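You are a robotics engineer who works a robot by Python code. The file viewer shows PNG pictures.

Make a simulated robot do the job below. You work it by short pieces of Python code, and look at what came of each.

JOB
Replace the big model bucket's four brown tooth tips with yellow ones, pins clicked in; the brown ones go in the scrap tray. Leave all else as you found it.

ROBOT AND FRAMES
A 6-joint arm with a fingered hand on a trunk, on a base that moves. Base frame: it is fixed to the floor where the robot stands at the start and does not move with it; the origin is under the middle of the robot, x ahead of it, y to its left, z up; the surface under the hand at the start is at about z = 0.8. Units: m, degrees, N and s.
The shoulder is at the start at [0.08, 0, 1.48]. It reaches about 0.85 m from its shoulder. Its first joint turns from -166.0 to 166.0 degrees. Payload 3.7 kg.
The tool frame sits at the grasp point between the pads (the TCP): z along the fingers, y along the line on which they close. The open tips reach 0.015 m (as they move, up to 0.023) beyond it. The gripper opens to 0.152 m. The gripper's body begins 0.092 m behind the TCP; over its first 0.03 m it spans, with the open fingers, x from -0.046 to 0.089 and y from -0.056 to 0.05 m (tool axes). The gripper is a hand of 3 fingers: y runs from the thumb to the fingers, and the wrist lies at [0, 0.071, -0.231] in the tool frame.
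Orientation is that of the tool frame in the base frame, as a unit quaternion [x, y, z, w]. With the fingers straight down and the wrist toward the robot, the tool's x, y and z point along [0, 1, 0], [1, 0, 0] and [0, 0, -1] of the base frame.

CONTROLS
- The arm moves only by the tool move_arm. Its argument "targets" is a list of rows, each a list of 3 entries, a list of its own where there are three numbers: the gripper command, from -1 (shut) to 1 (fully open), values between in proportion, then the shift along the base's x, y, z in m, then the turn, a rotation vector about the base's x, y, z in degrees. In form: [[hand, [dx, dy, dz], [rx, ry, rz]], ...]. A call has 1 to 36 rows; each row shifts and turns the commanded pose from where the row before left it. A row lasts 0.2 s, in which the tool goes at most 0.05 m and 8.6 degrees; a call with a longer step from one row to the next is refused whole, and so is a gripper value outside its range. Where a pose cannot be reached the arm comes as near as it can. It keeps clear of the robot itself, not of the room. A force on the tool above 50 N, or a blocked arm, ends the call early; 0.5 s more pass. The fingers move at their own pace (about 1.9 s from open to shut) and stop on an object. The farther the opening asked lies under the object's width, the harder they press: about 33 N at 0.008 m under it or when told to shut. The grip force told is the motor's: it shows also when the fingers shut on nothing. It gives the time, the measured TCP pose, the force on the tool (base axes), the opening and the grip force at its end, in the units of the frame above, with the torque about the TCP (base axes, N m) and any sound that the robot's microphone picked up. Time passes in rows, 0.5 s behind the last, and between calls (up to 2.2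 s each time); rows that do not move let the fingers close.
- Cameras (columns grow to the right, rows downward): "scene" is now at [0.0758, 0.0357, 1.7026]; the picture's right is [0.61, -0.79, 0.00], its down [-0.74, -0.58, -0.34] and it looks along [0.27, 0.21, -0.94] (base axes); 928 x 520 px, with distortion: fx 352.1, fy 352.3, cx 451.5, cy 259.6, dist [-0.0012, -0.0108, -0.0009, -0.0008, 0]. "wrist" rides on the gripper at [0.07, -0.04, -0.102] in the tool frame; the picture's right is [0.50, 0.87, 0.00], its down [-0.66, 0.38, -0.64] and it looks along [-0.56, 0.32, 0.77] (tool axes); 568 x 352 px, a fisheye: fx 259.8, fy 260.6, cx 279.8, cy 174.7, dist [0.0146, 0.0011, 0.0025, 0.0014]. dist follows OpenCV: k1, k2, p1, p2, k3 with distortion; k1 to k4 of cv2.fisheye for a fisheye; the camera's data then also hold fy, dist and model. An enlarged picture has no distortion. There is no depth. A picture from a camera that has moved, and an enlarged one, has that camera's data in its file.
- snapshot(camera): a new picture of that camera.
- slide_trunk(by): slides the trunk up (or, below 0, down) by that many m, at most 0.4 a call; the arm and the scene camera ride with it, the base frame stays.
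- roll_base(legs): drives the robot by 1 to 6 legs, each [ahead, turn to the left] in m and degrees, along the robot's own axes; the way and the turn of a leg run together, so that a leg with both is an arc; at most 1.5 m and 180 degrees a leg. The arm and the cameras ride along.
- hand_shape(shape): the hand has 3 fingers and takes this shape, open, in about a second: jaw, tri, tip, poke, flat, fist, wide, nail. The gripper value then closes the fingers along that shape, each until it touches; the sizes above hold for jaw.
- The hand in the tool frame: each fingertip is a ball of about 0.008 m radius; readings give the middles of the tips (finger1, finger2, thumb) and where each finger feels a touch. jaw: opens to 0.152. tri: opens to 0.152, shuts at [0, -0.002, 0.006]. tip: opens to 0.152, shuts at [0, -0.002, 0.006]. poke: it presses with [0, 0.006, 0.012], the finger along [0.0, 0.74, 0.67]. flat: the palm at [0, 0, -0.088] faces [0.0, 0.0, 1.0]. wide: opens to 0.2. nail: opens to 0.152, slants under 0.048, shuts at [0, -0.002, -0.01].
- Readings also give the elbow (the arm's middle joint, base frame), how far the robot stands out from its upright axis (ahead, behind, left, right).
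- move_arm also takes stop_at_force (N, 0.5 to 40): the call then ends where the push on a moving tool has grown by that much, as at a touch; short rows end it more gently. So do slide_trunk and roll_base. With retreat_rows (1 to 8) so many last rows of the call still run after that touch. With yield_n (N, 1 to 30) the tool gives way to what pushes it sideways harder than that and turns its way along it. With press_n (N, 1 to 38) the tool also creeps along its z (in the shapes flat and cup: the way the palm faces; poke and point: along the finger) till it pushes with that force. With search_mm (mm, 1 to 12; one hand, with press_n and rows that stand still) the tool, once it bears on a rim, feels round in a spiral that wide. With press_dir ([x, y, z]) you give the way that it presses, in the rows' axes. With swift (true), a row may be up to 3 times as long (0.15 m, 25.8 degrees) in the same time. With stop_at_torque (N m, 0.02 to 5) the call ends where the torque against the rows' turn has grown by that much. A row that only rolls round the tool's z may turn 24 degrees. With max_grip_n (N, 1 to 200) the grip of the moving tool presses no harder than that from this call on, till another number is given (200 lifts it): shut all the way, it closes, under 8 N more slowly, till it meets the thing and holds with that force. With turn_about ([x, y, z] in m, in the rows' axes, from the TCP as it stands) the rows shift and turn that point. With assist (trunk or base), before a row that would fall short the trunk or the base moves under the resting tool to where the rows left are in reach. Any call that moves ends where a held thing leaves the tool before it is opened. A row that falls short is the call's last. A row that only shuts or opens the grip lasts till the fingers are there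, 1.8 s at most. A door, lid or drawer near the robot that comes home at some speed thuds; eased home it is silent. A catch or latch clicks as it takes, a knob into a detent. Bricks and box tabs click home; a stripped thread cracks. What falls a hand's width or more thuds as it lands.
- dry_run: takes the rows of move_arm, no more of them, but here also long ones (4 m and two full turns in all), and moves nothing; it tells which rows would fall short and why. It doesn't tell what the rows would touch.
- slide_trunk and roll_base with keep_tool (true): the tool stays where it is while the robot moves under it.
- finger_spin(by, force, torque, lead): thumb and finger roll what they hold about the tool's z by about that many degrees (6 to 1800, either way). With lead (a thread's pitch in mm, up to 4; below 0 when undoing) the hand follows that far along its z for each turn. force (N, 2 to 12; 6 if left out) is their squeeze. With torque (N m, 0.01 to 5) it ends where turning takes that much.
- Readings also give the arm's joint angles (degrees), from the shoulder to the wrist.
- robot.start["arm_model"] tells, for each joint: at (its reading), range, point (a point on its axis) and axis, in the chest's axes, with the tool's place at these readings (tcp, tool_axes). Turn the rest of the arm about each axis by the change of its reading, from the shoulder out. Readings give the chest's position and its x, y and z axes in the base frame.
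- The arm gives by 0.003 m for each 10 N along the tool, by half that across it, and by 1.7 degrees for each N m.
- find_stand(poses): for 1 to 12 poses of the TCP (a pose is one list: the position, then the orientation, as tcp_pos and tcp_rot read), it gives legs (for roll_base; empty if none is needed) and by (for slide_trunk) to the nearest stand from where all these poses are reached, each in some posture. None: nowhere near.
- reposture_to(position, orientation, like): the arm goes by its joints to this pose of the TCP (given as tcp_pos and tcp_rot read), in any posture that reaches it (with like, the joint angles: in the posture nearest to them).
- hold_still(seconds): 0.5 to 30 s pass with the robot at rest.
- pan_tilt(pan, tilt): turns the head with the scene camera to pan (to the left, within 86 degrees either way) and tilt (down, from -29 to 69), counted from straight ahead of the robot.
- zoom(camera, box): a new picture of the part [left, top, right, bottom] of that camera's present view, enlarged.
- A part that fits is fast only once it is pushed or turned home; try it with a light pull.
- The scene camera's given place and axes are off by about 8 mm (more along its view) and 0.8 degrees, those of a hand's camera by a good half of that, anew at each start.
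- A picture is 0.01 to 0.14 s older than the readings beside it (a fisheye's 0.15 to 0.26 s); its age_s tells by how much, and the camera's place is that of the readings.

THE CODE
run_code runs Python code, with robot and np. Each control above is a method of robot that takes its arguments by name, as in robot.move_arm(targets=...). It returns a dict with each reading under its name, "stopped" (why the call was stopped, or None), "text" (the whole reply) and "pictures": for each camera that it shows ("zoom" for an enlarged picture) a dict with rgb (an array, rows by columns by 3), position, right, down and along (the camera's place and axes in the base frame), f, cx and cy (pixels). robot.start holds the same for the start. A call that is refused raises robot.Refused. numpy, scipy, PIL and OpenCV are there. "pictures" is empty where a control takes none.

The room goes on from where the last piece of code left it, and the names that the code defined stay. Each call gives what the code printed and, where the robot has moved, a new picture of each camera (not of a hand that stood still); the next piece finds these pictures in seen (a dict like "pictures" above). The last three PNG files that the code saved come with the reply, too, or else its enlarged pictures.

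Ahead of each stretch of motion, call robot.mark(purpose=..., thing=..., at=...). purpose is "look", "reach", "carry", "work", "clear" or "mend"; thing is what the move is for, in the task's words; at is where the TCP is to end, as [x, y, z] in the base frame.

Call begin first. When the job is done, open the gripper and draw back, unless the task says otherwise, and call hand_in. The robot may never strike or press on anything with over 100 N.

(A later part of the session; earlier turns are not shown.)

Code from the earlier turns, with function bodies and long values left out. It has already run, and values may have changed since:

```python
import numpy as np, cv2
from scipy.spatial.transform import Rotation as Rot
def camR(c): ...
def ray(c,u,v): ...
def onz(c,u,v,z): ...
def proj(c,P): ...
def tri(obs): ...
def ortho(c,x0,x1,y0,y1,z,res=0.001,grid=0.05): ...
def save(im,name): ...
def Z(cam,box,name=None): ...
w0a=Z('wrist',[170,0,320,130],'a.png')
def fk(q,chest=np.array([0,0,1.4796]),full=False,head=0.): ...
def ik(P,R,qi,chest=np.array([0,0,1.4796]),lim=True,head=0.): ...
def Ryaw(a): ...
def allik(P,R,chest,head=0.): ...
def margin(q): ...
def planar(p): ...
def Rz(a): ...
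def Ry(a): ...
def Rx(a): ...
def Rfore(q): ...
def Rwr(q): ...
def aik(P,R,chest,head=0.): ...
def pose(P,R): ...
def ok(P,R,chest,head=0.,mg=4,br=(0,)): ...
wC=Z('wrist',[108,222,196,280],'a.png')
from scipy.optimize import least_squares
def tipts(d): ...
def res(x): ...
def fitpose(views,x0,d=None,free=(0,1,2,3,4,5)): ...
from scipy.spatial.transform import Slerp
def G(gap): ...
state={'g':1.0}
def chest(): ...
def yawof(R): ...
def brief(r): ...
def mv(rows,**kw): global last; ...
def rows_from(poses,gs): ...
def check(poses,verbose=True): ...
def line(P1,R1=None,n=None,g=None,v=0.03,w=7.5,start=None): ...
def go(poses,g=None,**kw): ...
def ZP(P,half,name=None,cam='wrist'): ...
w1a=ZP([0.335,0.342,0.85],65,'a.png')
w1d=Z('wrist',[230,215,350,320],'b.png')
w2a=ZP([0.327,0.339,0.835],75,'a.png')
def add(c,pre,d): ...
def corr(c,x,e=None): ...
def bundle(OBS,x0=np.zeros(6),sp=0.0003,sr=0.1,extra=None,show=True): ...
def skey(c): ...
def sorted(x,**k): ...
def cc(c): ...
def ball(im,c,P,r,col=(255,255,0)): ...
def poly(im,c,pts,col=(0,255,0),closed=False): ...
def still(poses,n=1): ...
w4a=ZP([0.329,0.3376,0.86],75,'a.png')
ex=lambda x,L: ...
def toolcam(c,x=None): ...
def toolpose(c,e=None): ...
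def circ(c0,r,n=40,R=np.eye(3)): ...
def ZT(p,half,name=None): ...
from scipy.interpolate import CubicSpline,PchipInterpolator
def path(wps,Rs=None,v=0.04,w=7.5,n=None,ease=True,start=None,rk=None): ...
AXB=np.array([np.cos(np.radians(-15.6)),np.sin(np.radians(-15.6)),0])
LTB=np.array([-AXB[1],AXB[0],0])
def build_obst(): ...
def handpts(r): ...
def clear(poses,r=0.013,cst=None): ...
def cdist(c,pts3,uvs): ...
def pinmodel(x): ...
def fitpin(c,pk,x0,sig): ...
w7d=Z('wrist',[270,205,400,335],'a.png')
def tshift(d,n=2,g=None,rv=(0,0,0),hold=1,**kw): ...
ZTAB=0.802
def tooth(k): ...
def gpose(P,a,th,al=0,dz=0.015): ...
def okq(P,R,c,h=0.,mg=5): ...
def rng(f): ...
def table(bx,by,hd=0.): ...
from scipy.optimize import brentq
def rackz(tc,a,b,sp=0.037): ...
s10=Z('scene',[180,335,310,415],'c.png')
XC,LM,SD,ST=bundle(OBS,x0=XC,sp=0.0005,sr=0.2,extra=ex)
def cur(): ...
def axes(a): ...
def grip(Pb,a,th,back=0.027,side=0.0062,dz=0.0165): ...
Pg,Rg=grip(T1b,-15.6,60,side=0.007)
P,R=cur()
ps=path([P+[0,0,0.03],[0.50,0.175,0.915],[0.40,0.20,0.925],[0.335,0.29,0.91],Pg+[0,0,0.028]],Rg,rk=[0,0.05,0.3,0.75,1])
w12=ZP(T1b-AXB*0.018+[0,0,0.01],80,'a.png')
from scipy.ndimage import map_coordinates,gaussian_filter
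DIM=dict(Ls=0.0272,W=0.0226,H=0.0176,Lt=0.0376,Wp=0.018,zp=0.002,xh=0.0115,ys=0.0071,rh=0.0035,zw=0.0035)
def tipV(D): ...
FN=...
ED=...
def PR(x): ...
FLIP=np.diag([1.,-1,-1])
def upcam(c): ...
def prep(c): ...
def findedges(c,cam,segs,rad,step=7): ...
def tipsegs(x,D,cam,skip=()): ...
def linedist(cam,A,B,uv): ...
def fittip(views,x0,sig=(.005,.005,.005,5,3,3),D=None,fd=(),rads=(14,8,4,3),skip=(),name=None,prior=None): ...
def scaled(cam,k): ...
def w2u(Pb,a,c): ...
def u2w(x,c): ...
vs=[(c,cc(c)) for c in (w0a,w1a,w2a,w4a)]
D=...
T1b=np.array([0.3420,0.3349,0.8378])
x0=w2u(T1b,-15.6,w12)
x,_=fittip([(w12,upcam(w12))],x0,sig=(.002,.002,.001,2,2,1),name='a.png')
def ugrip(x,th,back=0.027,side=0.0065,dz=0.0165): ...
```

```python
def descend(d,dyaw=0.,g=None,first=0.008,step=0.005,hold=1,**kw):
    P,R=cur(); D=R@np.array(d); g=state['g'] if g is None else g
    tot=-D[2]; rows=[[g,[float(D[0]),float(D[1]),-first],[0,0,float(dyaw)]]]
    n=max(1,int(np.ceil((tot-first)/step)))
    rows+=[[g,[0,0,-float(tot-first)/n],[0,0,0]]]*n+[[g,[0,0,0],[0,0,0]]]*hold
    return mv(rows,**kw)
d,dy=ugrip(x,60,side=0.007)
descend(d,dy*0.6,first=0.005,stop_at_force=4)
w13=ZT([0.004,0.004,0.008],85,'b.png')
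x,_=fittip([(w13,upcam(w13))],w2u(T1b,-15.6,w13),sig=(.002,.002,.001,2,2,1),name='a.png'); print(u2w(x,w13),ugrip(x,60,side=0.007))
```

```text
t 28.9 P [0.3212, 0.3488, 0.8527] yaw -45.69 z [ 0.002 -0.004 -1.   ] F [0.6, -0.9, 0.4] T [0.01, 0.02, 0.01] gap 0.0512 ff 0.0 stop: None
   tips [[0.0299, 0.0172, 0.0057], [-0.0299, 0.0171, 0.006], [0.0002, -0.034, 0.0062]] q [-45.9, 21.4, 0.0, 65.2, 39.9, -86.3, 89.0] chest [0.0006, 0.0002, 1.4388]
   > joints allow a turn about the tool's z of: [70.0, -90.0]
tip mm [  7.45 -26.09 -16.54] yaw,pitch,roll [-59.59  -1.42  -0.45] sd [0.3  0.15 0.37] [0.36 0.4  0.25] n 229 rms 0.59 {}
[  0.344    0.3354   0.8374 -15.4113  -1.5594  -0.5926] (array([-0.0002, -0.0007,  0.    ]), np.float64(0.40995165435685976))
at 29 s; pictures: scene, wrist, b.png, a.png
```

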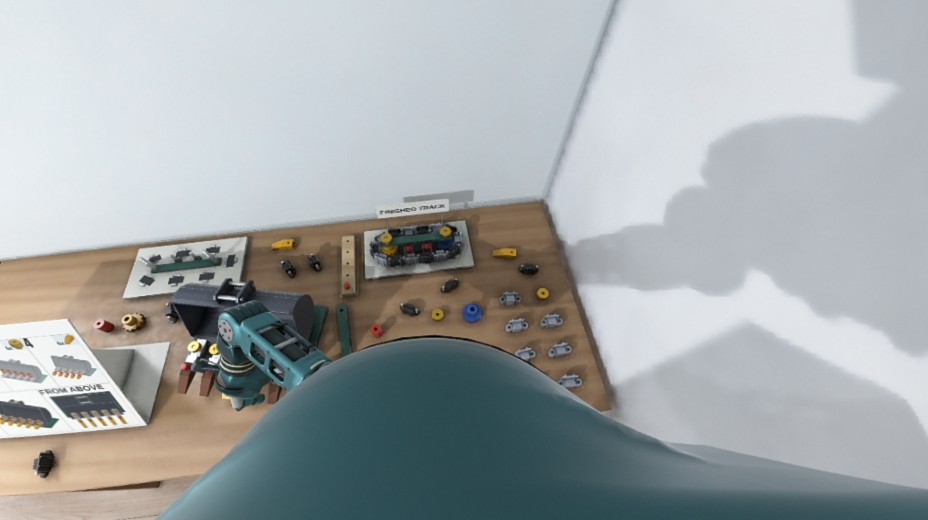

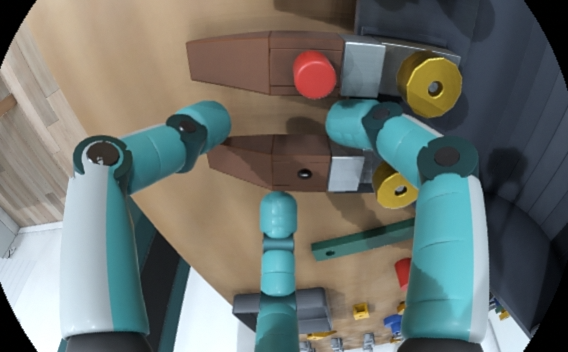

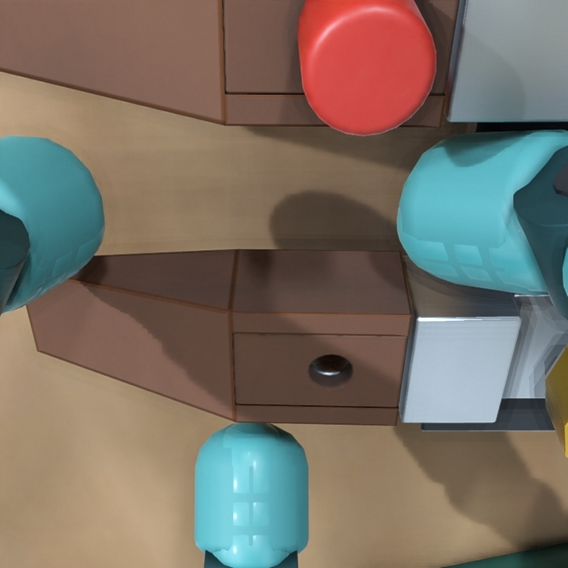

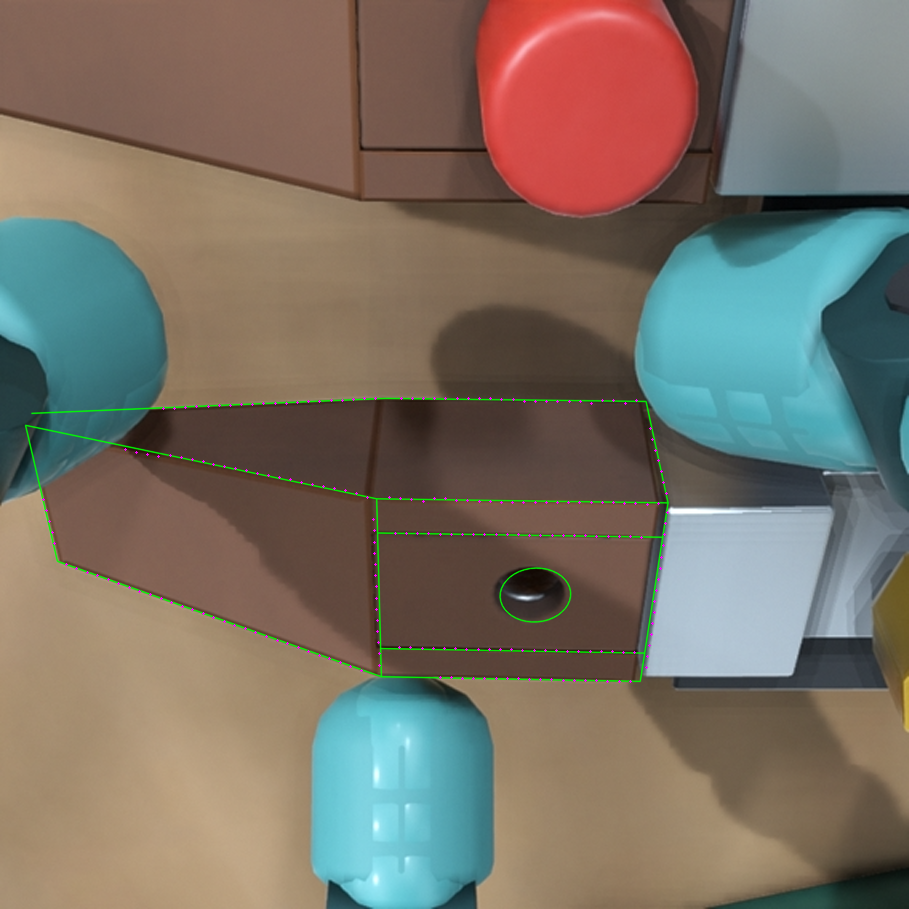

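```python
Z0=[0,0,0]
r=mv([[-1,Z0,Z0]]*4,max_grip_n=18)
w14=ZT([0.004,0.004,0.008],85,'b.png')
xg,_=fittip([(w14,upcam(w14))],x,sig=(.003,.003,.002,3,3,3),name='a.png'); print(u2w(xg,w14))
```

```text
t 31.0 P [0.3214, 0.3499, 0.8533] yaw -45.70 z [ 0.004 -0.    -1.   ] F [1.0, 4.1, 0.1] T [0.02, 0.01, 0.1] gap 0.0239 ff 18.1 stop: None
   tips [[0.0125, 0.0075, 0.0036], [-0.0236, 0.0136, 0.0058], [-0.0007, -0.0122, 0.0033]] q [-45.9, 21.5, 0.0, 65.1, 39.9, -86.2, 88.8] chest [-0.0004, 0.0003, 1.4394]
   > mean force: [0.26, 1.14, -0.09]
   > touch: [[0.008, 0.0099, 0.0079], [-0.0196, 0.0108, 0.0066], [-0.0043, -0.0084, 0.0032]]
   > joints allow a turn about the tool's z of: [70.0, -90.0]
tip mm [  6.31 -25.55 -17.36] yaw,pitch,roll [-59.08   0.46   2.07] sd [0.46 0.44 0.5 ] [0.68 0.97 0.69] n 62 rms 0.47 {}
[  0.342    0.3378   0.8369 -14.8138   0.2533   2.2015]
at 31 s; pictures: scene, wrist, b.png, a.png
```

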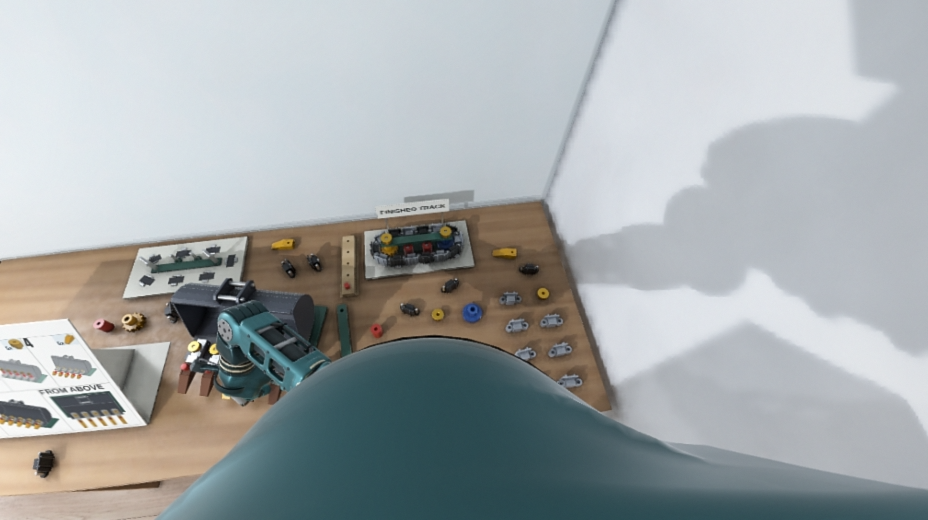

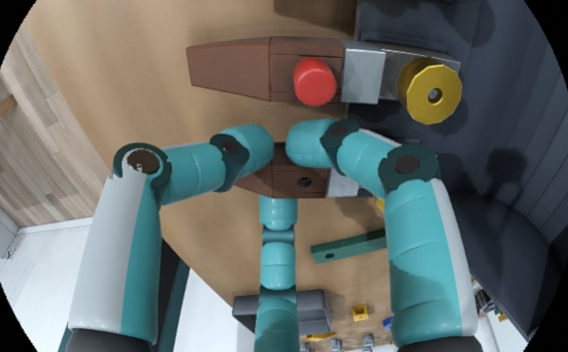

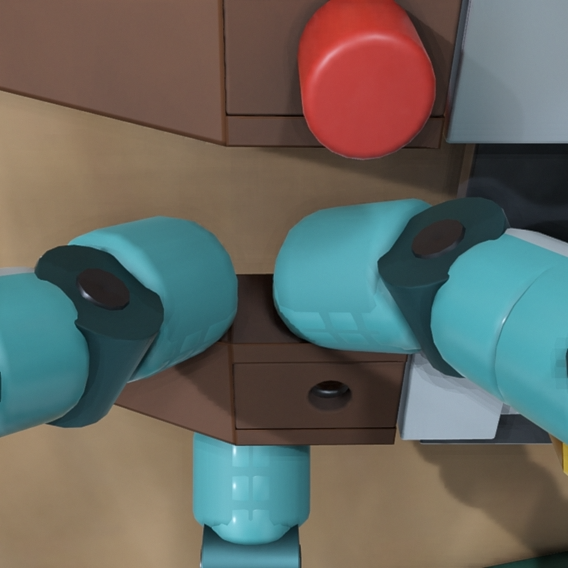

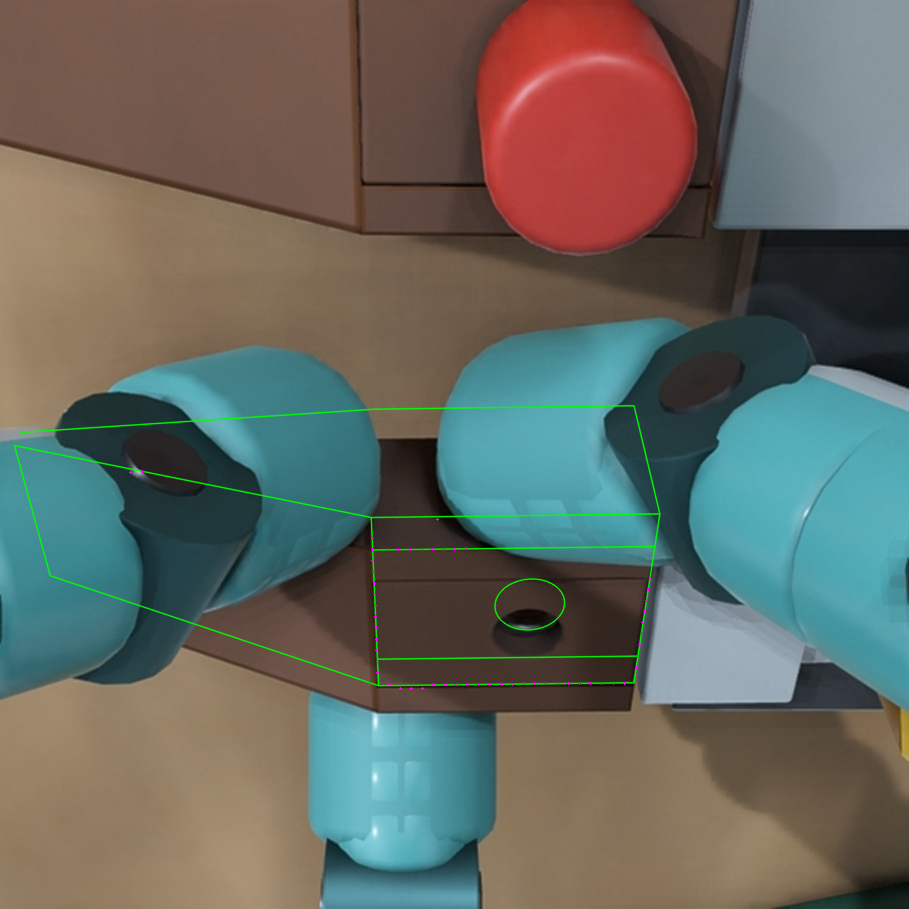

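```python
s14=Z('scene',[180,335,310,415],'a.png')
print(toolpose(w13)[0],toolpose(w14)[0],s10['position'],s14['position'])
def shiftof(a,b,box):
    x0,y0,x1,y1=box; A=cv2.cvtColor(a[y0:y1,x0:x1],cv2.COLOR_RGB2GRAY).astype(np.float32); B=cv2.cvtColor(b[y0:y1,x0:x1],cv2.COLOR_RGB2GRAY).astype(np.float32)
    return np.round(cv2.phaseCorrelate(A,B,cv2.createHanningWindow(A.shape[::-1],cv2.CV_32F))[0],2)
print('T5',shiftof(s10['rgb'],s14['rgb'],(10,170,150,390)))
```

```text
[0.3204 0.3489 0.8539] [0.3196 0.3516 0.8542] [ 0.1003 -0.0126  1.6742] [ 0.1013 -0.0111  1.6741]
T5 [1.02 0.69]
at 31 s; pictures: a.png
```

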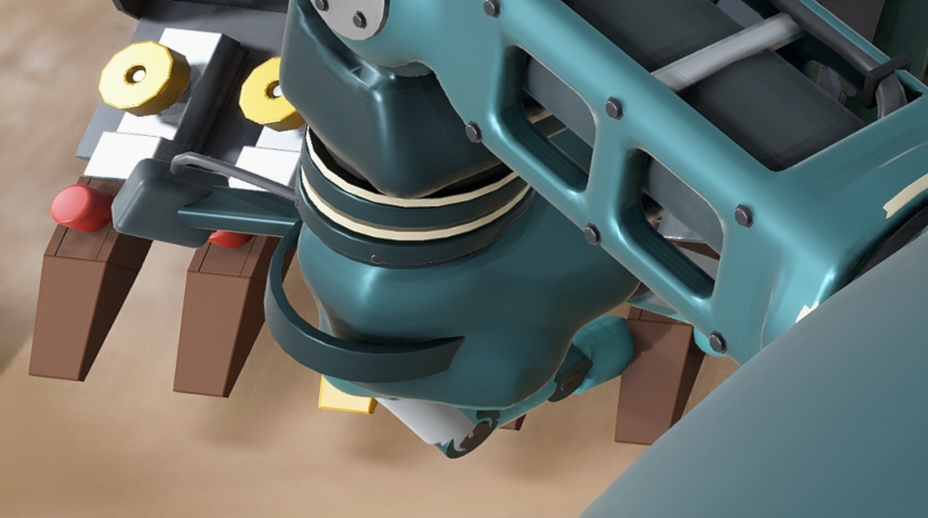

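```python
robot.mark(purpose='work',thing='pull the first brown tooth tip off',at=list(cur()[0]-AXB*0.033))
rows=[[-1,list(map(float,LTB*0.0012-AXB*0.001)),Z0]]+[[-1,list(map(float,-AXB*s)),Z0] for s in (0.003,0.004,0.005,0.005,0.005,0.005,0.005)]+[[-1,Z0,Z0]]
r=mv(rows,stop_at_force=15)
w15=ZT([0.010,0.017,0.008],90,'b.png')
w15b=ZT([0.022,0.045,0.008],50,'c.png')
print(toolpose(w15)[0])
```

```text
t 33.3 P [0.2892, 0.3588, 0.853] yaw -45.84 z [ 0.002 -0.004 -1.   ] F [-0.5, 0.2, 0.2] T [0.04, 0.01, 0.02] gap 0.0228 ff 12.2 stop: None
   tips [[0.0125, 0.0075, 0.0036], [-0.0236, 0.0136, 0.0058], [0.0003, -0.0127, 0.004]] q [-50.0, 18.4, 0.0, 70.0, 39.7, -85.0, 93.3] chest [-0.0006, 0.0003, 1.4408]
   > touch: [[0.0069, 0.01, 0.0041], [-0.0189, 0.0109, 0.0061], [-0.006, -0.008, 0.0044]]
   > joints allow a turn about the tool's z of: [70.0, -280.0]
[0.287  0.358  0.8543]
at 33 s; pictures: scene, wrist, b.png, c.png
```

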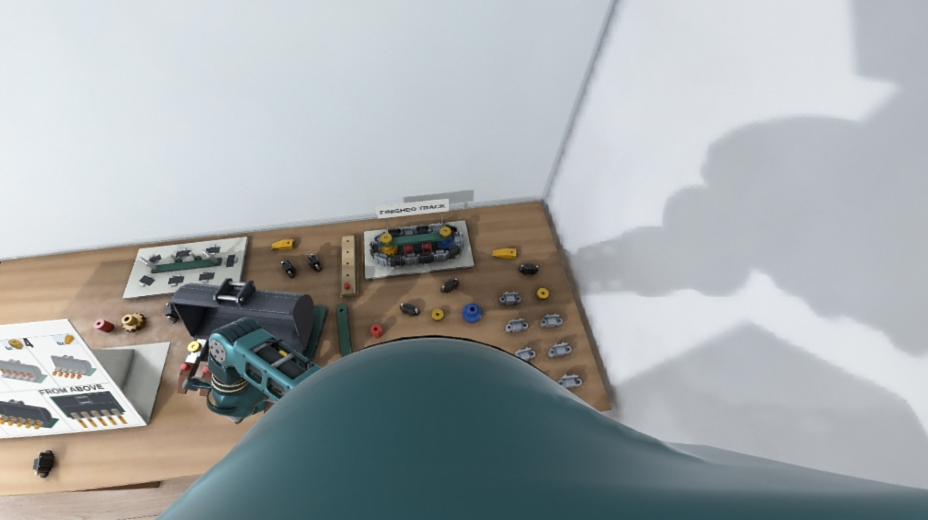

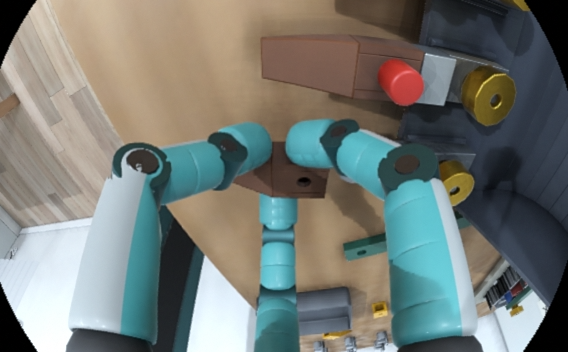

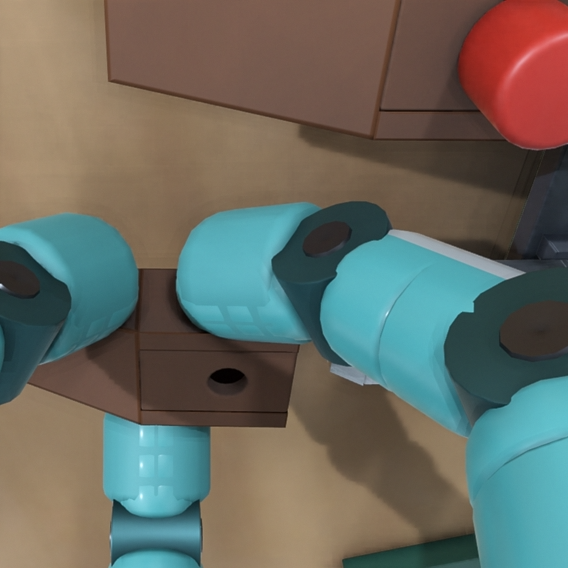

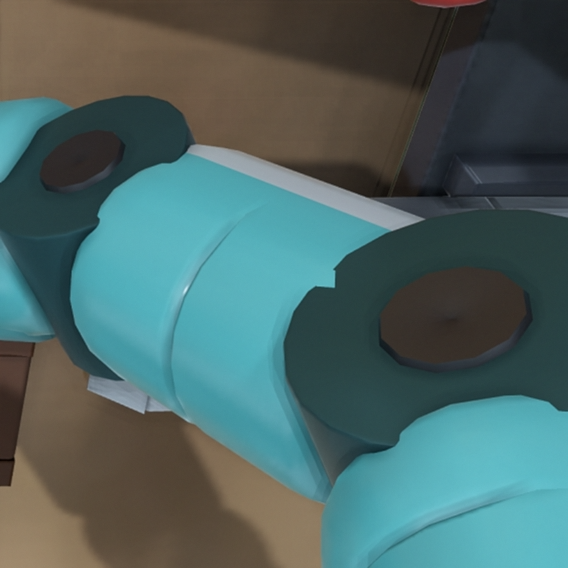

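```python
w15c=ZT([0.0,0.0,0.008],55,'b.png')
x0=np.r_[x[:3]+np.array([-0.0026,-0.0015,0]),x[3],0,0]
xb1,_=fittip([(w15c,upcam(w15c)),(w15,upcam(w15))],x0,sig=(.003,.003,.001,3,2,2),rads=(10,6,4,3),name='a.png')
w15d=ZT([0.035,-0.01,0.01],110)
x2,_=fittip([(w15d,upcam(w15d))],w2u(T1b+LTB*0.0521,-15.6,w15d),sig=(.002,.002,.001,2,2,1),name='c.png',skip=[('trL','trR')]); print(u2w(x2,w15d))
print(tri([(cc(w1d),417,207),(cc(w7d),120,332)]) )
print('rim far-right',tri([(cc(w1d),483,374),(cc(w7d),421,374),(cc(wC),238,259)]))
for z in (0.83,): print([onz(cc(w1d),*uv,z) for uv in [(56,268),(417,207),(483,374)]],onz(cc(w7d),277,475,z))
```

```text
tip mm [  2.61 -27.84 -17.2 ] yaw,pitch,roll [-60.38  -0.36   1.53] sd [0.21 0.17 0.23] [0.28 0.27 0.22] n 279 rms 0.43 {}
tip mm [ 68.49 -28.01 -16.82] yaw,pitch,roll [-59.63  -0.57  -0.11] sd [0.13 0.09 0.49] [0.13 0.48 0.23] n 208 rms 0.40 {}
[  0.3557   0.3857   0.8377 -15.3739  -0.7673  -0.1355]
(array([0.3099, 0.0959, 0.8326]), [0.0005518445399763436, 0.0005518445399765611])
rim far-right (array([ 0.3032, -0.0277,  0.832 ]), [0.001000616001886526, 0.0005074610095321432, 0.0013337438345100646])
[array([0.181, 0.1  , 0.83 ]), array([0.3093, 0.0926, 0.83  ]), array([ 0.3015, -0.0337,  0.83  ])] [ 0.1739 -0.0261  0.83  ]
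at 33 s; pictures: b.png, a.png, c.png
```

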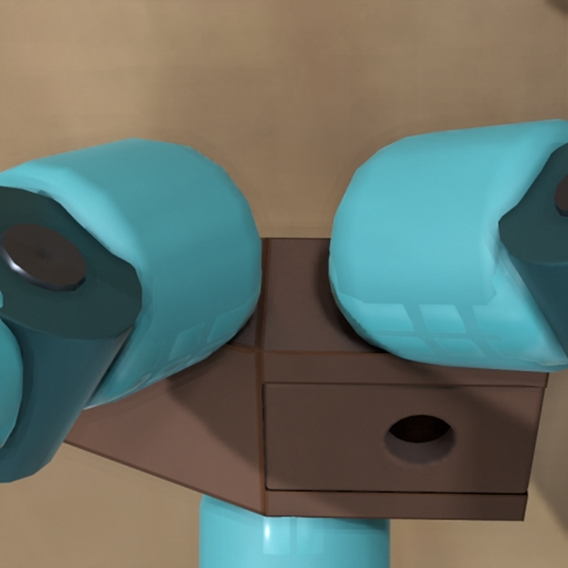

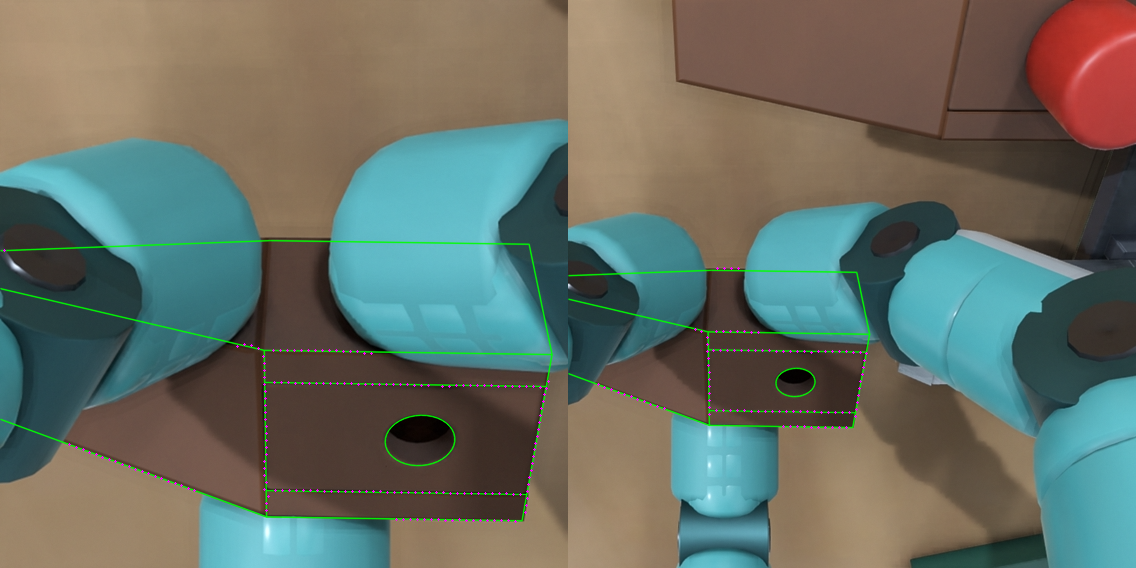

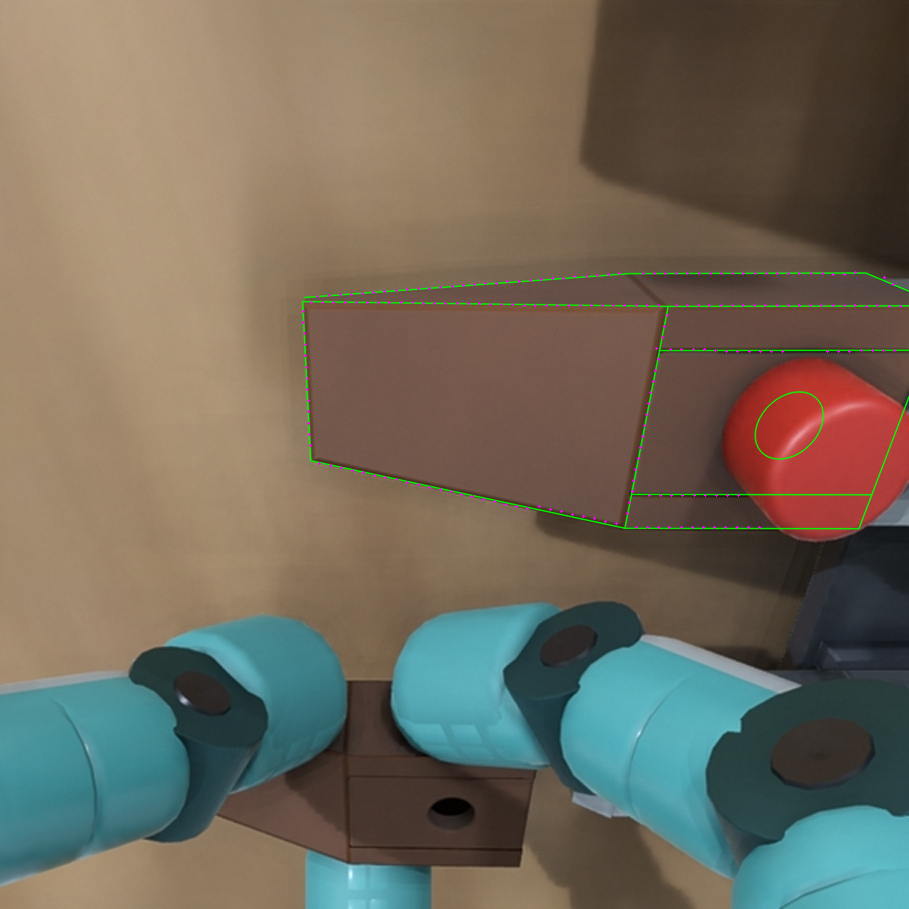

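```python
def relax(P,R,cst=None,lim=-109.):
    """lean the tool just enough to keep the wrist bend inside its range"""
    c,h=chest() if cst is None else cst; R0=R
    s=aik(P,R,c,h)
    if not s or s[0][4]>=lim: return R
    q=s[0]; ax=Rz(h)@(Rfore(q)@Rz(q[3]))[:,1]
    def f(a):
        s=aik(P,Rot.from_rotvec(ax*np.radians(a)).as_matrix()@R0,c,h); return s[0][4]-lim if s else 1.
    a=0.
    while f(a)<0 and a<70: a+=2
    a=brentq(f,a-2,a)
    return Rot.from_rotvec(ax*np.radians(a)).as_matrix()@R0
def ypath(wps,yaws,v=0.04,w=7.0,start=None,cst=None,Rend=None,lim=-109.):
    """smooth path through waypoints with unwrapped hand yaws (first yaw: the present one)"""
    P0,R0=cur() if start is None else start
    y0=yawof(R0); y0+=360*np.round((yaws[0]-y0)/360); ys=np.r_[y0,yaws[1:]]
    pts=np.array([P0]+[np.array(p,float) for p in wps]); seg=np.linalg.norm(np.diff(pts,axis=0),axis=1)
    s=np.r_[0,np.cumsum(np.maximum(np.maximum(seg/v,np.abs(np.diff(ys))/w),1e-3))]
    f=PchipInterpolator(s,np.c_[pts,ys]) if len(pts)>2 else (lambda t: np.c_[pts,ys][0]+np.outer(t/s[-1],np.diff(np.c_[pts,ys],axis=0)[0]))
    E0=Rot.from_matrix(R0@Ryaw(y0).T).as_rotvec(); E1=np.zeros(3) if Rend is None else Rot.from_matrix(Rend@Ryaw(ys[-1]).T).as_rotvec()
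    N=240; t=np.linspace(0,s[-1],N); Y=f(t); base=[]; lean=[]
    for i in range(N):
        u=i/(N-1); R=Rot.from_rotvec(E0*max(0,1-3*u)+E1*max(0,3*u-2)).as_matrix()@Ryaw(Y[i,3]); base.append(R)
        lean.append(Rot.from_matrix(relax(Y[i,:3],R,cst,lim)@R.T).as_rotvec())
    lean=np.array(lean); sm=gaussian_filter(lean,(6,0),mode='nearest'); u=np.linspace(0,1,N)[:,None]
    sm=sm-(sm[0])*np.clip(1-u*8,0,1)+(lean[-1]-sm[-1])*np.clip(u*8-7,0,1)
    Rr=Rot.from_rotvec(sm)*Rot.from_matrix(base)
    cost=np.r_[0,np.cumsum(np.maximum(np.linalg.norm(np.diff(Y[:,:3],axis=0),axis=1)/v,np.degrees((Rr[1:]*Rr[:-1].inv()).magnitude())/8.0)+1e-6)]
    n=int(np.ceil(cost[-1]+1.7)); wt=np.ones(n)
    if n>=4: wt[0]=wt[-1]=0.35; wt[1]=wt[-2]=0.8
    cq=np.clip(np.r_[0,np.cumsum(wt)]/wt.sum()*cost[-1],0,cost[-1]); sl=Slerp(cost,Rr)
    return [(np.array([np.interp(c,cost,Y[:,k]) for k in range(3)]),sl(c).as_matrix()) for c in cq]
def show(ps,cst=None):
    c,h=chest() if cst is None else cst
    for p,R in ps:
        s=aik(p,R,c,h); print(p,'yaw %.0f tilt %.0f'%(yawof(R),np.degrees(np.arccos(-R[2,2]))),s[0].round(0) if s else None)
P,R=cur()
psA=still(line(P+[-0.003,-0.035,0.03],Ryaw(-41),n=2),1)
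ps=ypath([[0.265,0.20,0.895],[0.235,0.08,0.885],[0.218,0.036,0.835]],[-41,10,60,75],start=psA[-1]); show(ps); clear(psA+ps)
print(robot.dry_run(targets=rows_from(psA+ps[1:],[-1]*50))['text'])
```

```text
[0.2842 0.3235 0.8842] yaw -41 tilt 0 [-47.  14.  83.  40. -97.  93.]
[0.2835 0.3169 0.8853] yaw -38 tilt 0 [-46.  13.  84.  40. -99.  91.]
[0.2816 0.3017 0.8876] yaw -32 tilt 0 [ -45.   12.   86.   40. -104.   86.]
[0.2786 0.2794 0.8905] yaw -26 tilt 3 [ -43.    8.   92.   40. -109.   78.]
[0.2753 0.2582 0.8926] yaw -22 tilt 10 [ -41.    2.  101.   38. -109.   70.]
[0.272 0.238 0.894] yaw -18 tilt 16 [ -39.   -4.  107.   35. -109.   61.]
[0.2687 0.2197 0.8947] yaw -13 tilt 21 [ -38.   -9.  112.   32. -109.   52.]
[0.2656 0.2033 0.895 ] yaw -7 tilt 25 [ -37.  -12.  116.   28. -109.   43.]
[0.2628 0.1887 0.8949] yaw -0 tilt 27 [ -36.  -15.  118.   23. -109.   34.]
[0.2601 0.1757 0.8947] yaw 7 tilt 29 [ -36.  -18.  120.   18. -109.   26.]
[0.2574 0.1636 0.8942] yaw 15 tilt 31 [ -36.  -20.  121.   13. -109.   18.]
[0.2548 0.152  0.8936] yaw 24 tilt 31 [ -37.  -21.  123.    8. -109.   11.]
[0.252  0.1407 0.8927] yaw 33 tilt 31 [ -38.  -23.  123.    3. -109.    4.]
[0.2491 0.1293 0.8917] yaw 42 tilt 31 [ -39.  -24.  124.   -2. -109.   -3.]
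[0.246  0.1175 0.8904] yaw 51 tilt 30 [ -39.  -25.  125.   -7. -109.  -10.]
[0.2424 0.1048 0.8888] yaw 59 tilt 28 [ -40.  -26.  125.  -12. -109.  -17.]
[0.2383 0.0909 0.8868] yaw 67 tilt 26 [ -41.  -27.  125.  -17. -109.  -24.]
[0.2334 0.0751 0.8832] yaw 73 tilt 22 [ -40.  -28.  124.  -22. -110.  -32.]
[0.2269 0.0578 0.8656] yaw 76 tilt 15 [ -38.  -26.  120.  -25. -110.  -39.]
[0.2211 0.0435 0.8454] yaw 78 tilt 10 [ -36.  -24.  115.  -27. -110.  -45.]
[0.218 0.036 0.835] yaw 79 tilt 7 [ -34.  -24.  112.  -28. -109.  -47.]
clearance (np.float64(0.0487), 0, 8, array([0.334, 0.371, 0.898]), array([0.388, 0.376, 0.866]))
would fall short: row 17, 18, 19, 22 (row 17: the arm would meet the robot's body; short by 0.012 m and 8.0 degrees; the last pose is in reach with the trunk moved by -0.7 m; with assist the robot looks for a place from which the rows are in reach)
fingertips at the last pose, as now bent (base frame): [[0.21, 0.045, 0.83], [0.246, 0.046, 0.831], [0.218, 0.023, 0.829]]
at 33 s; pictures: scene, wrist
```

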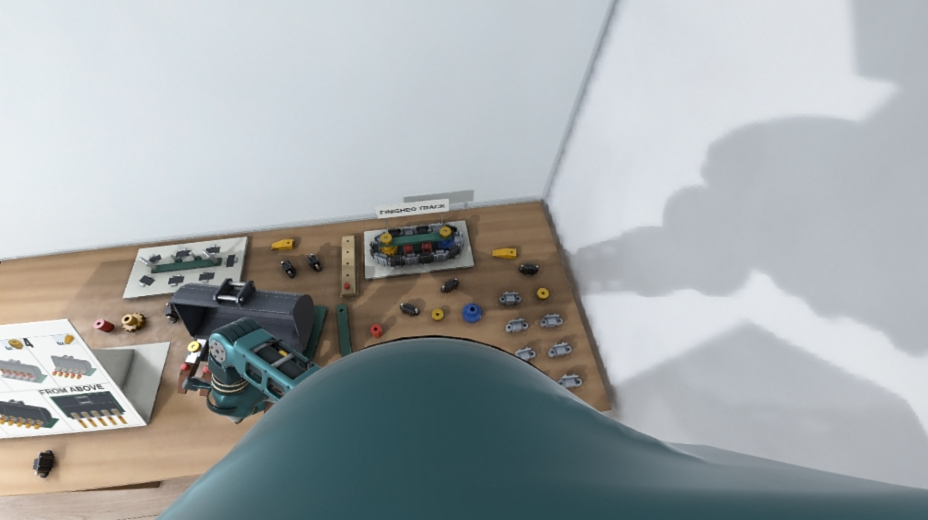

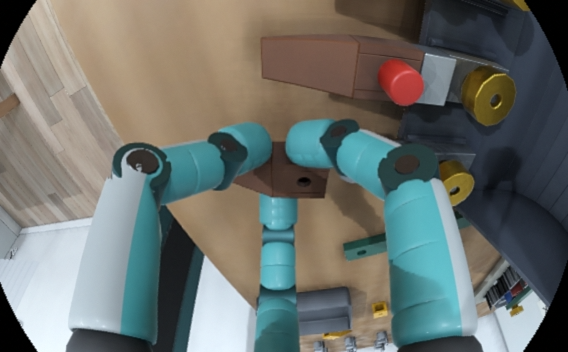

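```python
def dry(ps):
    rows=rows_from(ps,[state['g']]*len(ps))
    if len(rows)>36:
        idx=np.unique(np.round(np.linspace(0,len(ps)-1,37)).astype(int)); rows=rows_from([ps[i] for i in idx],[state['g']]*40)
    t=robot.dry_run(targets=rows)['text'].split('\n')[0]; print('dry:',t); return t.startswith('every')
ps=ypath([[0.30,0.20,0.885],[0.275,0.085,0.875],[0.243,0.036,0.826]],[-41,10,55,68],start=psA[-1]); show(ps); clear(psA+ps); dry(psA+ps[1:])
```

```text
[0.2842 0.3235 0.8842] yaw -41 tilt 0 [-47.  14.  83.  40. -97.  93.]
[0.2863 0.317  0.8843] yaw -38 tilt 0 [-46.  14.  83.  40. -99.  90.]
[0.2903 0.302  0.8845] yaw -32 tilt 0 [ -44.   14.   83.   40. -104.   84.]
[0.2946 0.2802 0.8848] yaw -25 tilt 3 [ -42.   11.   88.   39. -109.   75.]
[0.2974 0.2594 0.8849] yaw -22 tilt 10 [ -39.    5.   96.   37. -109.   67.]
[0.299  0.2397 0.885 ] yaw -17 tilt 16 [ -37.   -0.  102.   33. -109.   58.]
[0.2997 0.2218 0.885 ] yaw -12 tilt 21 [ -36.   -4.  106.   29. -109.   49.]
[0.3    0.2055 0.885 ] yaw -6 tilt 25 [ -35.   -8.  109.   25. -109.   40.]
[0.2998 0.1908 0.8849] yaw 1 tilt 27 [ -34.  -10.  112.   20. -109.   31.]
[0.2988 0.1776 0.8847] yaw 9 tilt 30 [ -34.  -12.  114.   15. -109.   22.]
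[0.2971 0.1652 0.8841] yaw 17 tilt 31 [ -34.  -14.  115.   10. -109.   14.]
[0.2948 0.1532 0.8834] yaw 26 tilt 31 [ -34.  -16.  116.    4. -109.    6.]
[0.292  0.1411 0.8824] yaw 35 tilt 31 [ -34.  -17.  117.   -1. -109.   -1.]
[0.2886 0.1285 0.8811] yaw 44 tilt 30 [ -34.  -18.  118.   -6. -109.   -9.]
[0.2846 0.1149 0.8794] yaw 53 tilt 29 [ -34.  -19.  119.  -11. -109.  -16.]
[0.2798 0.0997 0.8773] yaw 61 tilt 26 [ -34.  -20.  119.  -16. -109.  -24.]
[0.2739 0.082  0.8741] yaw 67 tilt 22 [ -34.  -21.  119.  -21. -110.  -32.]
[0.2617 0.0614 0.8565] yaw 70 tilt 16 [ -32.  -20.  115.  -25. -110.  -39.]
[0.2489 0.0441 0.8356] yaw 71 tilt 10 [ -30.  -19.  109.  -27. -110.  -44.]
[0.243 0.036 0.826] yaw 72 tilt 8 [ -29.  -19.  107.  -28. -109.  -46.]
clearance (np.float64(0.0487), 0, 8, array([0.334, 0.371, 0.898]), array([0.388, 0.376, 0.866]))
dry: every row is in reach
at 33 s; pictures: scene, wrist
```

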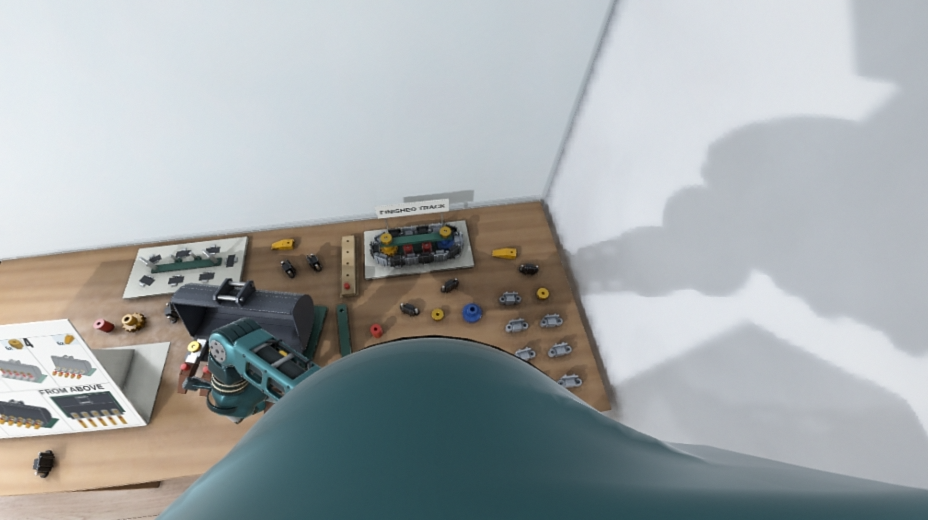

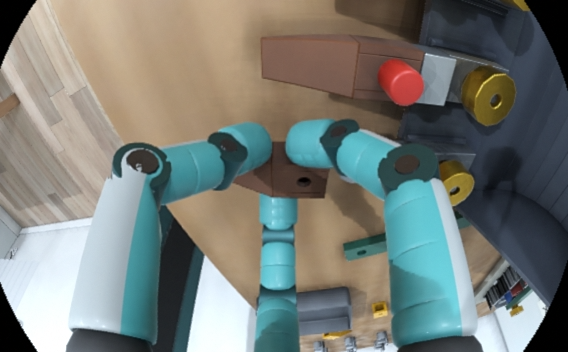

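```python
robot.mark(purpose='carry',thing='first brown tooth tip, to the scrap tray',at=[0.243,0.036,0.826])
go(psA)
NOSE1=T1b+[0,0,0.009]
w16=ZP(NOSE1-AXB*0.002,42,'a.png'); w16b=ZP(NOSE1+LTB*0.026-AXB*0.01,100,'b.png')
```

```text
t 34.4 P [0.2856, 0.3242, 0.8832] yaw -40.97 z [-0.003  0.003 -1.   ] F [0.5, -0.5, -1.4] T [-0.02, 0.0, 0.01] gap 0.0241 ff 12.6 stop: None
   tips [[0.0125, 0.0075, 0.0036], [-0.0236, 0.0136, 0.0058], [0.0003, -0.0127, 0.004]] q [-46.7, 13.8, 0.0, 83.2, 40.6, -96.8, 92.8] chest [0.0013, 0.001, 1.4384]
   > touch: [[0.0075, 0.0105, 0.0053], [-0.0192, 0.0113, 0.0056], [-0.0055, -0.0093, 0.0037]]
   > joints allow a turn about the tool's z of: [70.0, -30.0]
at 34 s; pictures: scene, wrist, a.png, b.png
```

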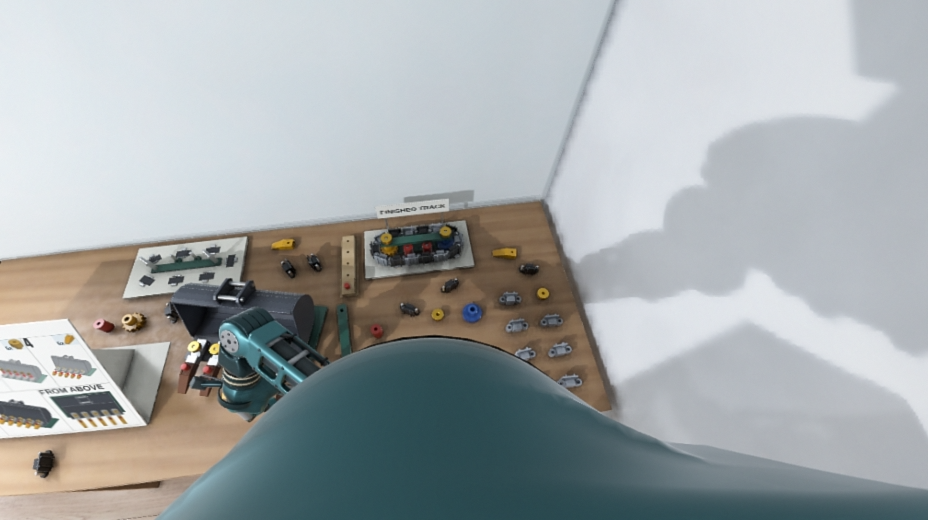

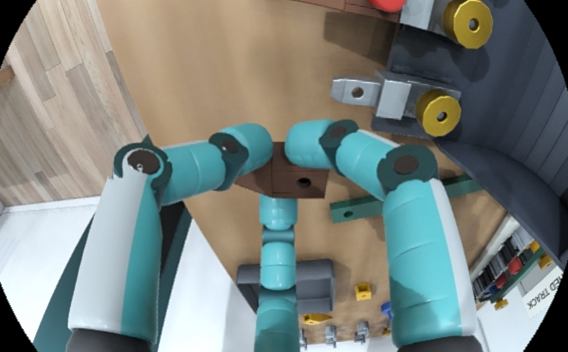

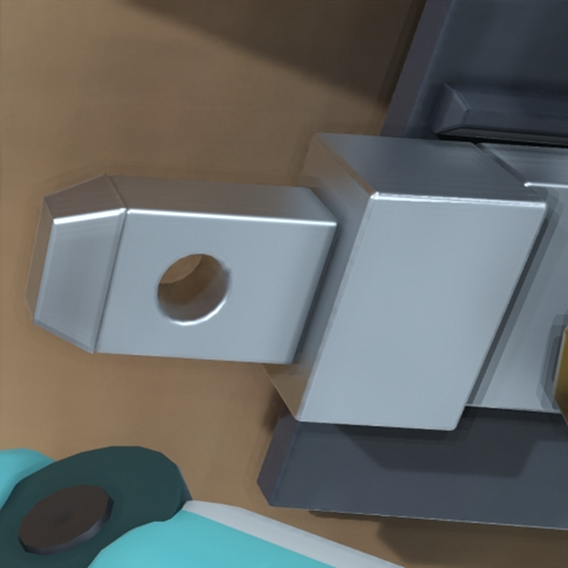

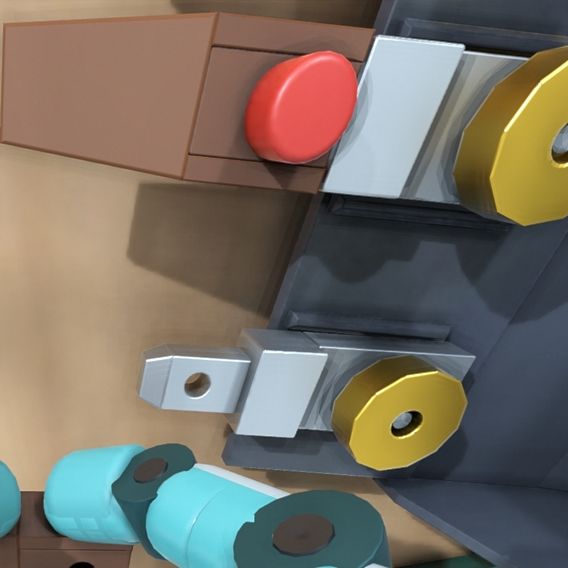

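```python
def adV(d):
    Wb,Lb,zt,zb,wn,hn,Ln,Lc,we,he,xh=d   # frame: origin on the block's front face, on the nose axis
    V={}
    for s,n in ((1,'L'),(-1,'R')):
        V['F'+n]=(0,s*Wb/2,zt); V['R'+n]=(Lb,s*Wb/2,zt); V['B'+n]=(0,s*Wb/2,-zb)
        V['nr'+n]=(0,s*wn/2,hn/2); V['nrb'+n]=(0,s*wn/2,-hn/2); V['nc'+n]=(-Ln,s*wn/2,hn/2); V['ncb'+n]=(-Ln,s*wn/2,-hn/2)
        V['e'+n]=(-Ln-Lc,s*we/2,he/2); V['eb'+n]=(-Ln-Lc,s*we/2,-he/2)
    V['hole']=(-xh,0,hn/2)
    return {k:np.array(v,float) for k,v in V.items()}
o16=dict(FL=(374,196),FR=(298,420),RL=(546,204),RR=(455,431),BL=(316,133),BR=(263,366),nrL=(336,224),nrR=(291,363),ncL=(127,209),ncR=(95,353),nrbL=(311,188),ncbL=(107,175),eL=(55,217),eR=(33,319),ebL=(47,197),ebR=(26,297),hole=(194,289))
cam=corr(w16,XC)
def f(y):
    V=adV(y[4:]); R=Rz(y[3]); return np.r_[np.concatenate([proj(cam,R@V[k]+y[:3])[0]-uv for k,uv in o16.items()]),(y[2]+y[6]-0.8555)/0.0001]
y0=np.r_[0.342,0.335,0.847,-15.6,0.022,0.016,0.009,0.009,0.014,0.009,0.019,0.006,0.01,0.005,0.012]
s=least_squares(f,y0,x_scale=np.r_[[.001]*3,1,[.001]*11]); print(s.x[:4],(s.x[4:]*1000).round(2),np.abs(s.fun).max()); AD=s.x[4:].copy(); AD1=s.x[:4].copy()
ps=ypath([[0.30,0.20,0.885],[0.275,0.085,0.875],[0.243,0.036,0.826]],[-41,10,55,68])
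if dry(ps):
    go(ps)
    w17=Z('wrist',[150,40,430,320],'a.png')
```

```text
[  0.3429   0.3338   0.8456 -13.7383] [22.25 15.65  9.94  4.88 13.81  9.68 19.91  6.07 10.09  5.42 11.82] 8.191560526126636
dry: every row is in reach
t 38.7 P [0.2453, 0.035, 0.8248] yaw 72.88 z [ 0.121  0.076 -0.99 ] F [0.0, -0.8, -1.2] T [-0.03, -0.04, 0.02] gap 0.0231 ff 12.4 stop: None
   tips [[0.0125, 0.0075, 0.0036], [-0.0224, 0.0127, 0.0059], [0.0003, -0.0127, 0.004]] q [-28.3, -19.4, 0.0, 107.2, -27.7, -108.3, -46.3] chest [0.0004, -0.0, 1.439]
   > touch: [[0.0063, 0.0091, 0.0048], [-0.0187, 0.0106, 0.0059], [-0.0056, -0.0091, 0.0036]]
   > joints allow a turn about the tool's z of: [20.0, -20.0]
at 39 s; pictures: scene, wrist, a.png
```

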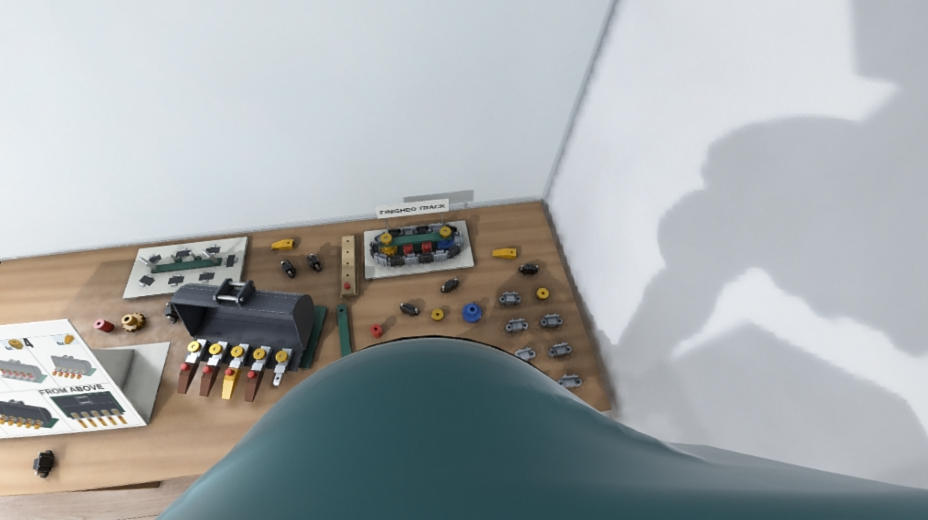

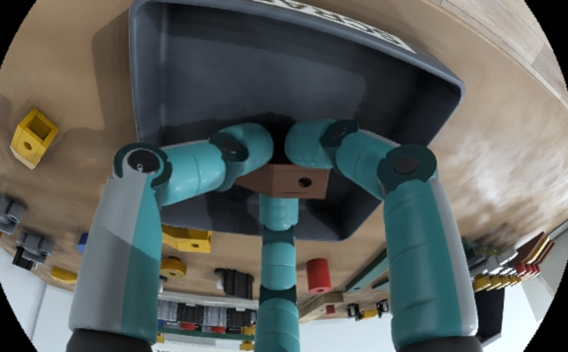

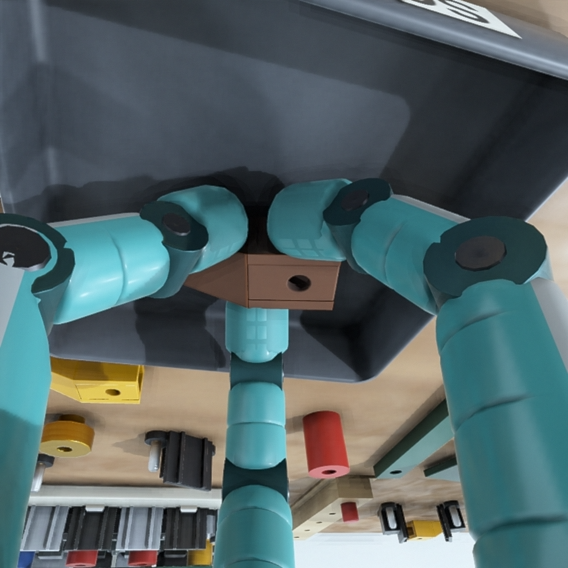

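```python
s17=Z('scene',[240,340,305,400],'c.png')
Cb=np.array([0.3536,0.0006,ZTAB]); Ca=94.3
Pg,Rg=grip(Cb,Ca,60,back=0.025,side=0.009)
P,R=cur()
ps=ypath([P+[0.001,0,0.03],[0.30,0.0,0.868],Pg+[0,0,0.022]],[68,68,66,yawof(Rg)],lim=-111); show(ps); dry(ps)
print(aik(Pg,Rg,*chest())[0])
```

```text
[0.2437 0.0351 0.826 ] yaw 73 tilt 8 [ -28.  -20.  108.  -28. -109.  -46.]
[0.2439 0.0351 0.839 ] yaw 72 tilt 9 [ -28.  -20.  111.  -28. -111.  -47.]
[0.2536 0.0297 0.8618] yaw 74 tilt 11 [ -27.  -22.  117.  -30. -111.  -50.]
[0.2844 0.0096 0.8672] yaw 73 tilt 9 [ -20.  -17.  114.  -34. -111.  -59.]
[ 0.316  -0.0091  0.8642] yaw 70 tilt 7 [ -13.  -10.  108.  -36. -111.  -64.]
[ 0.338  -0.0208  0.8487] yaw 67 tilt 3 [  -9.   -4.   98.  -36. -111.  -65.]
[ 0.3465 -0.025   0.8405] yaw 65 tilt 1 [  -8.   -1.   93.  -36. -111.  -65.]
dry: every row is in reach
[  -7.4645    0.8157   86.0498  -34.4704 -108.0055  -61.5113]
at 39 s; pictures: scene, wrist, c.png
```

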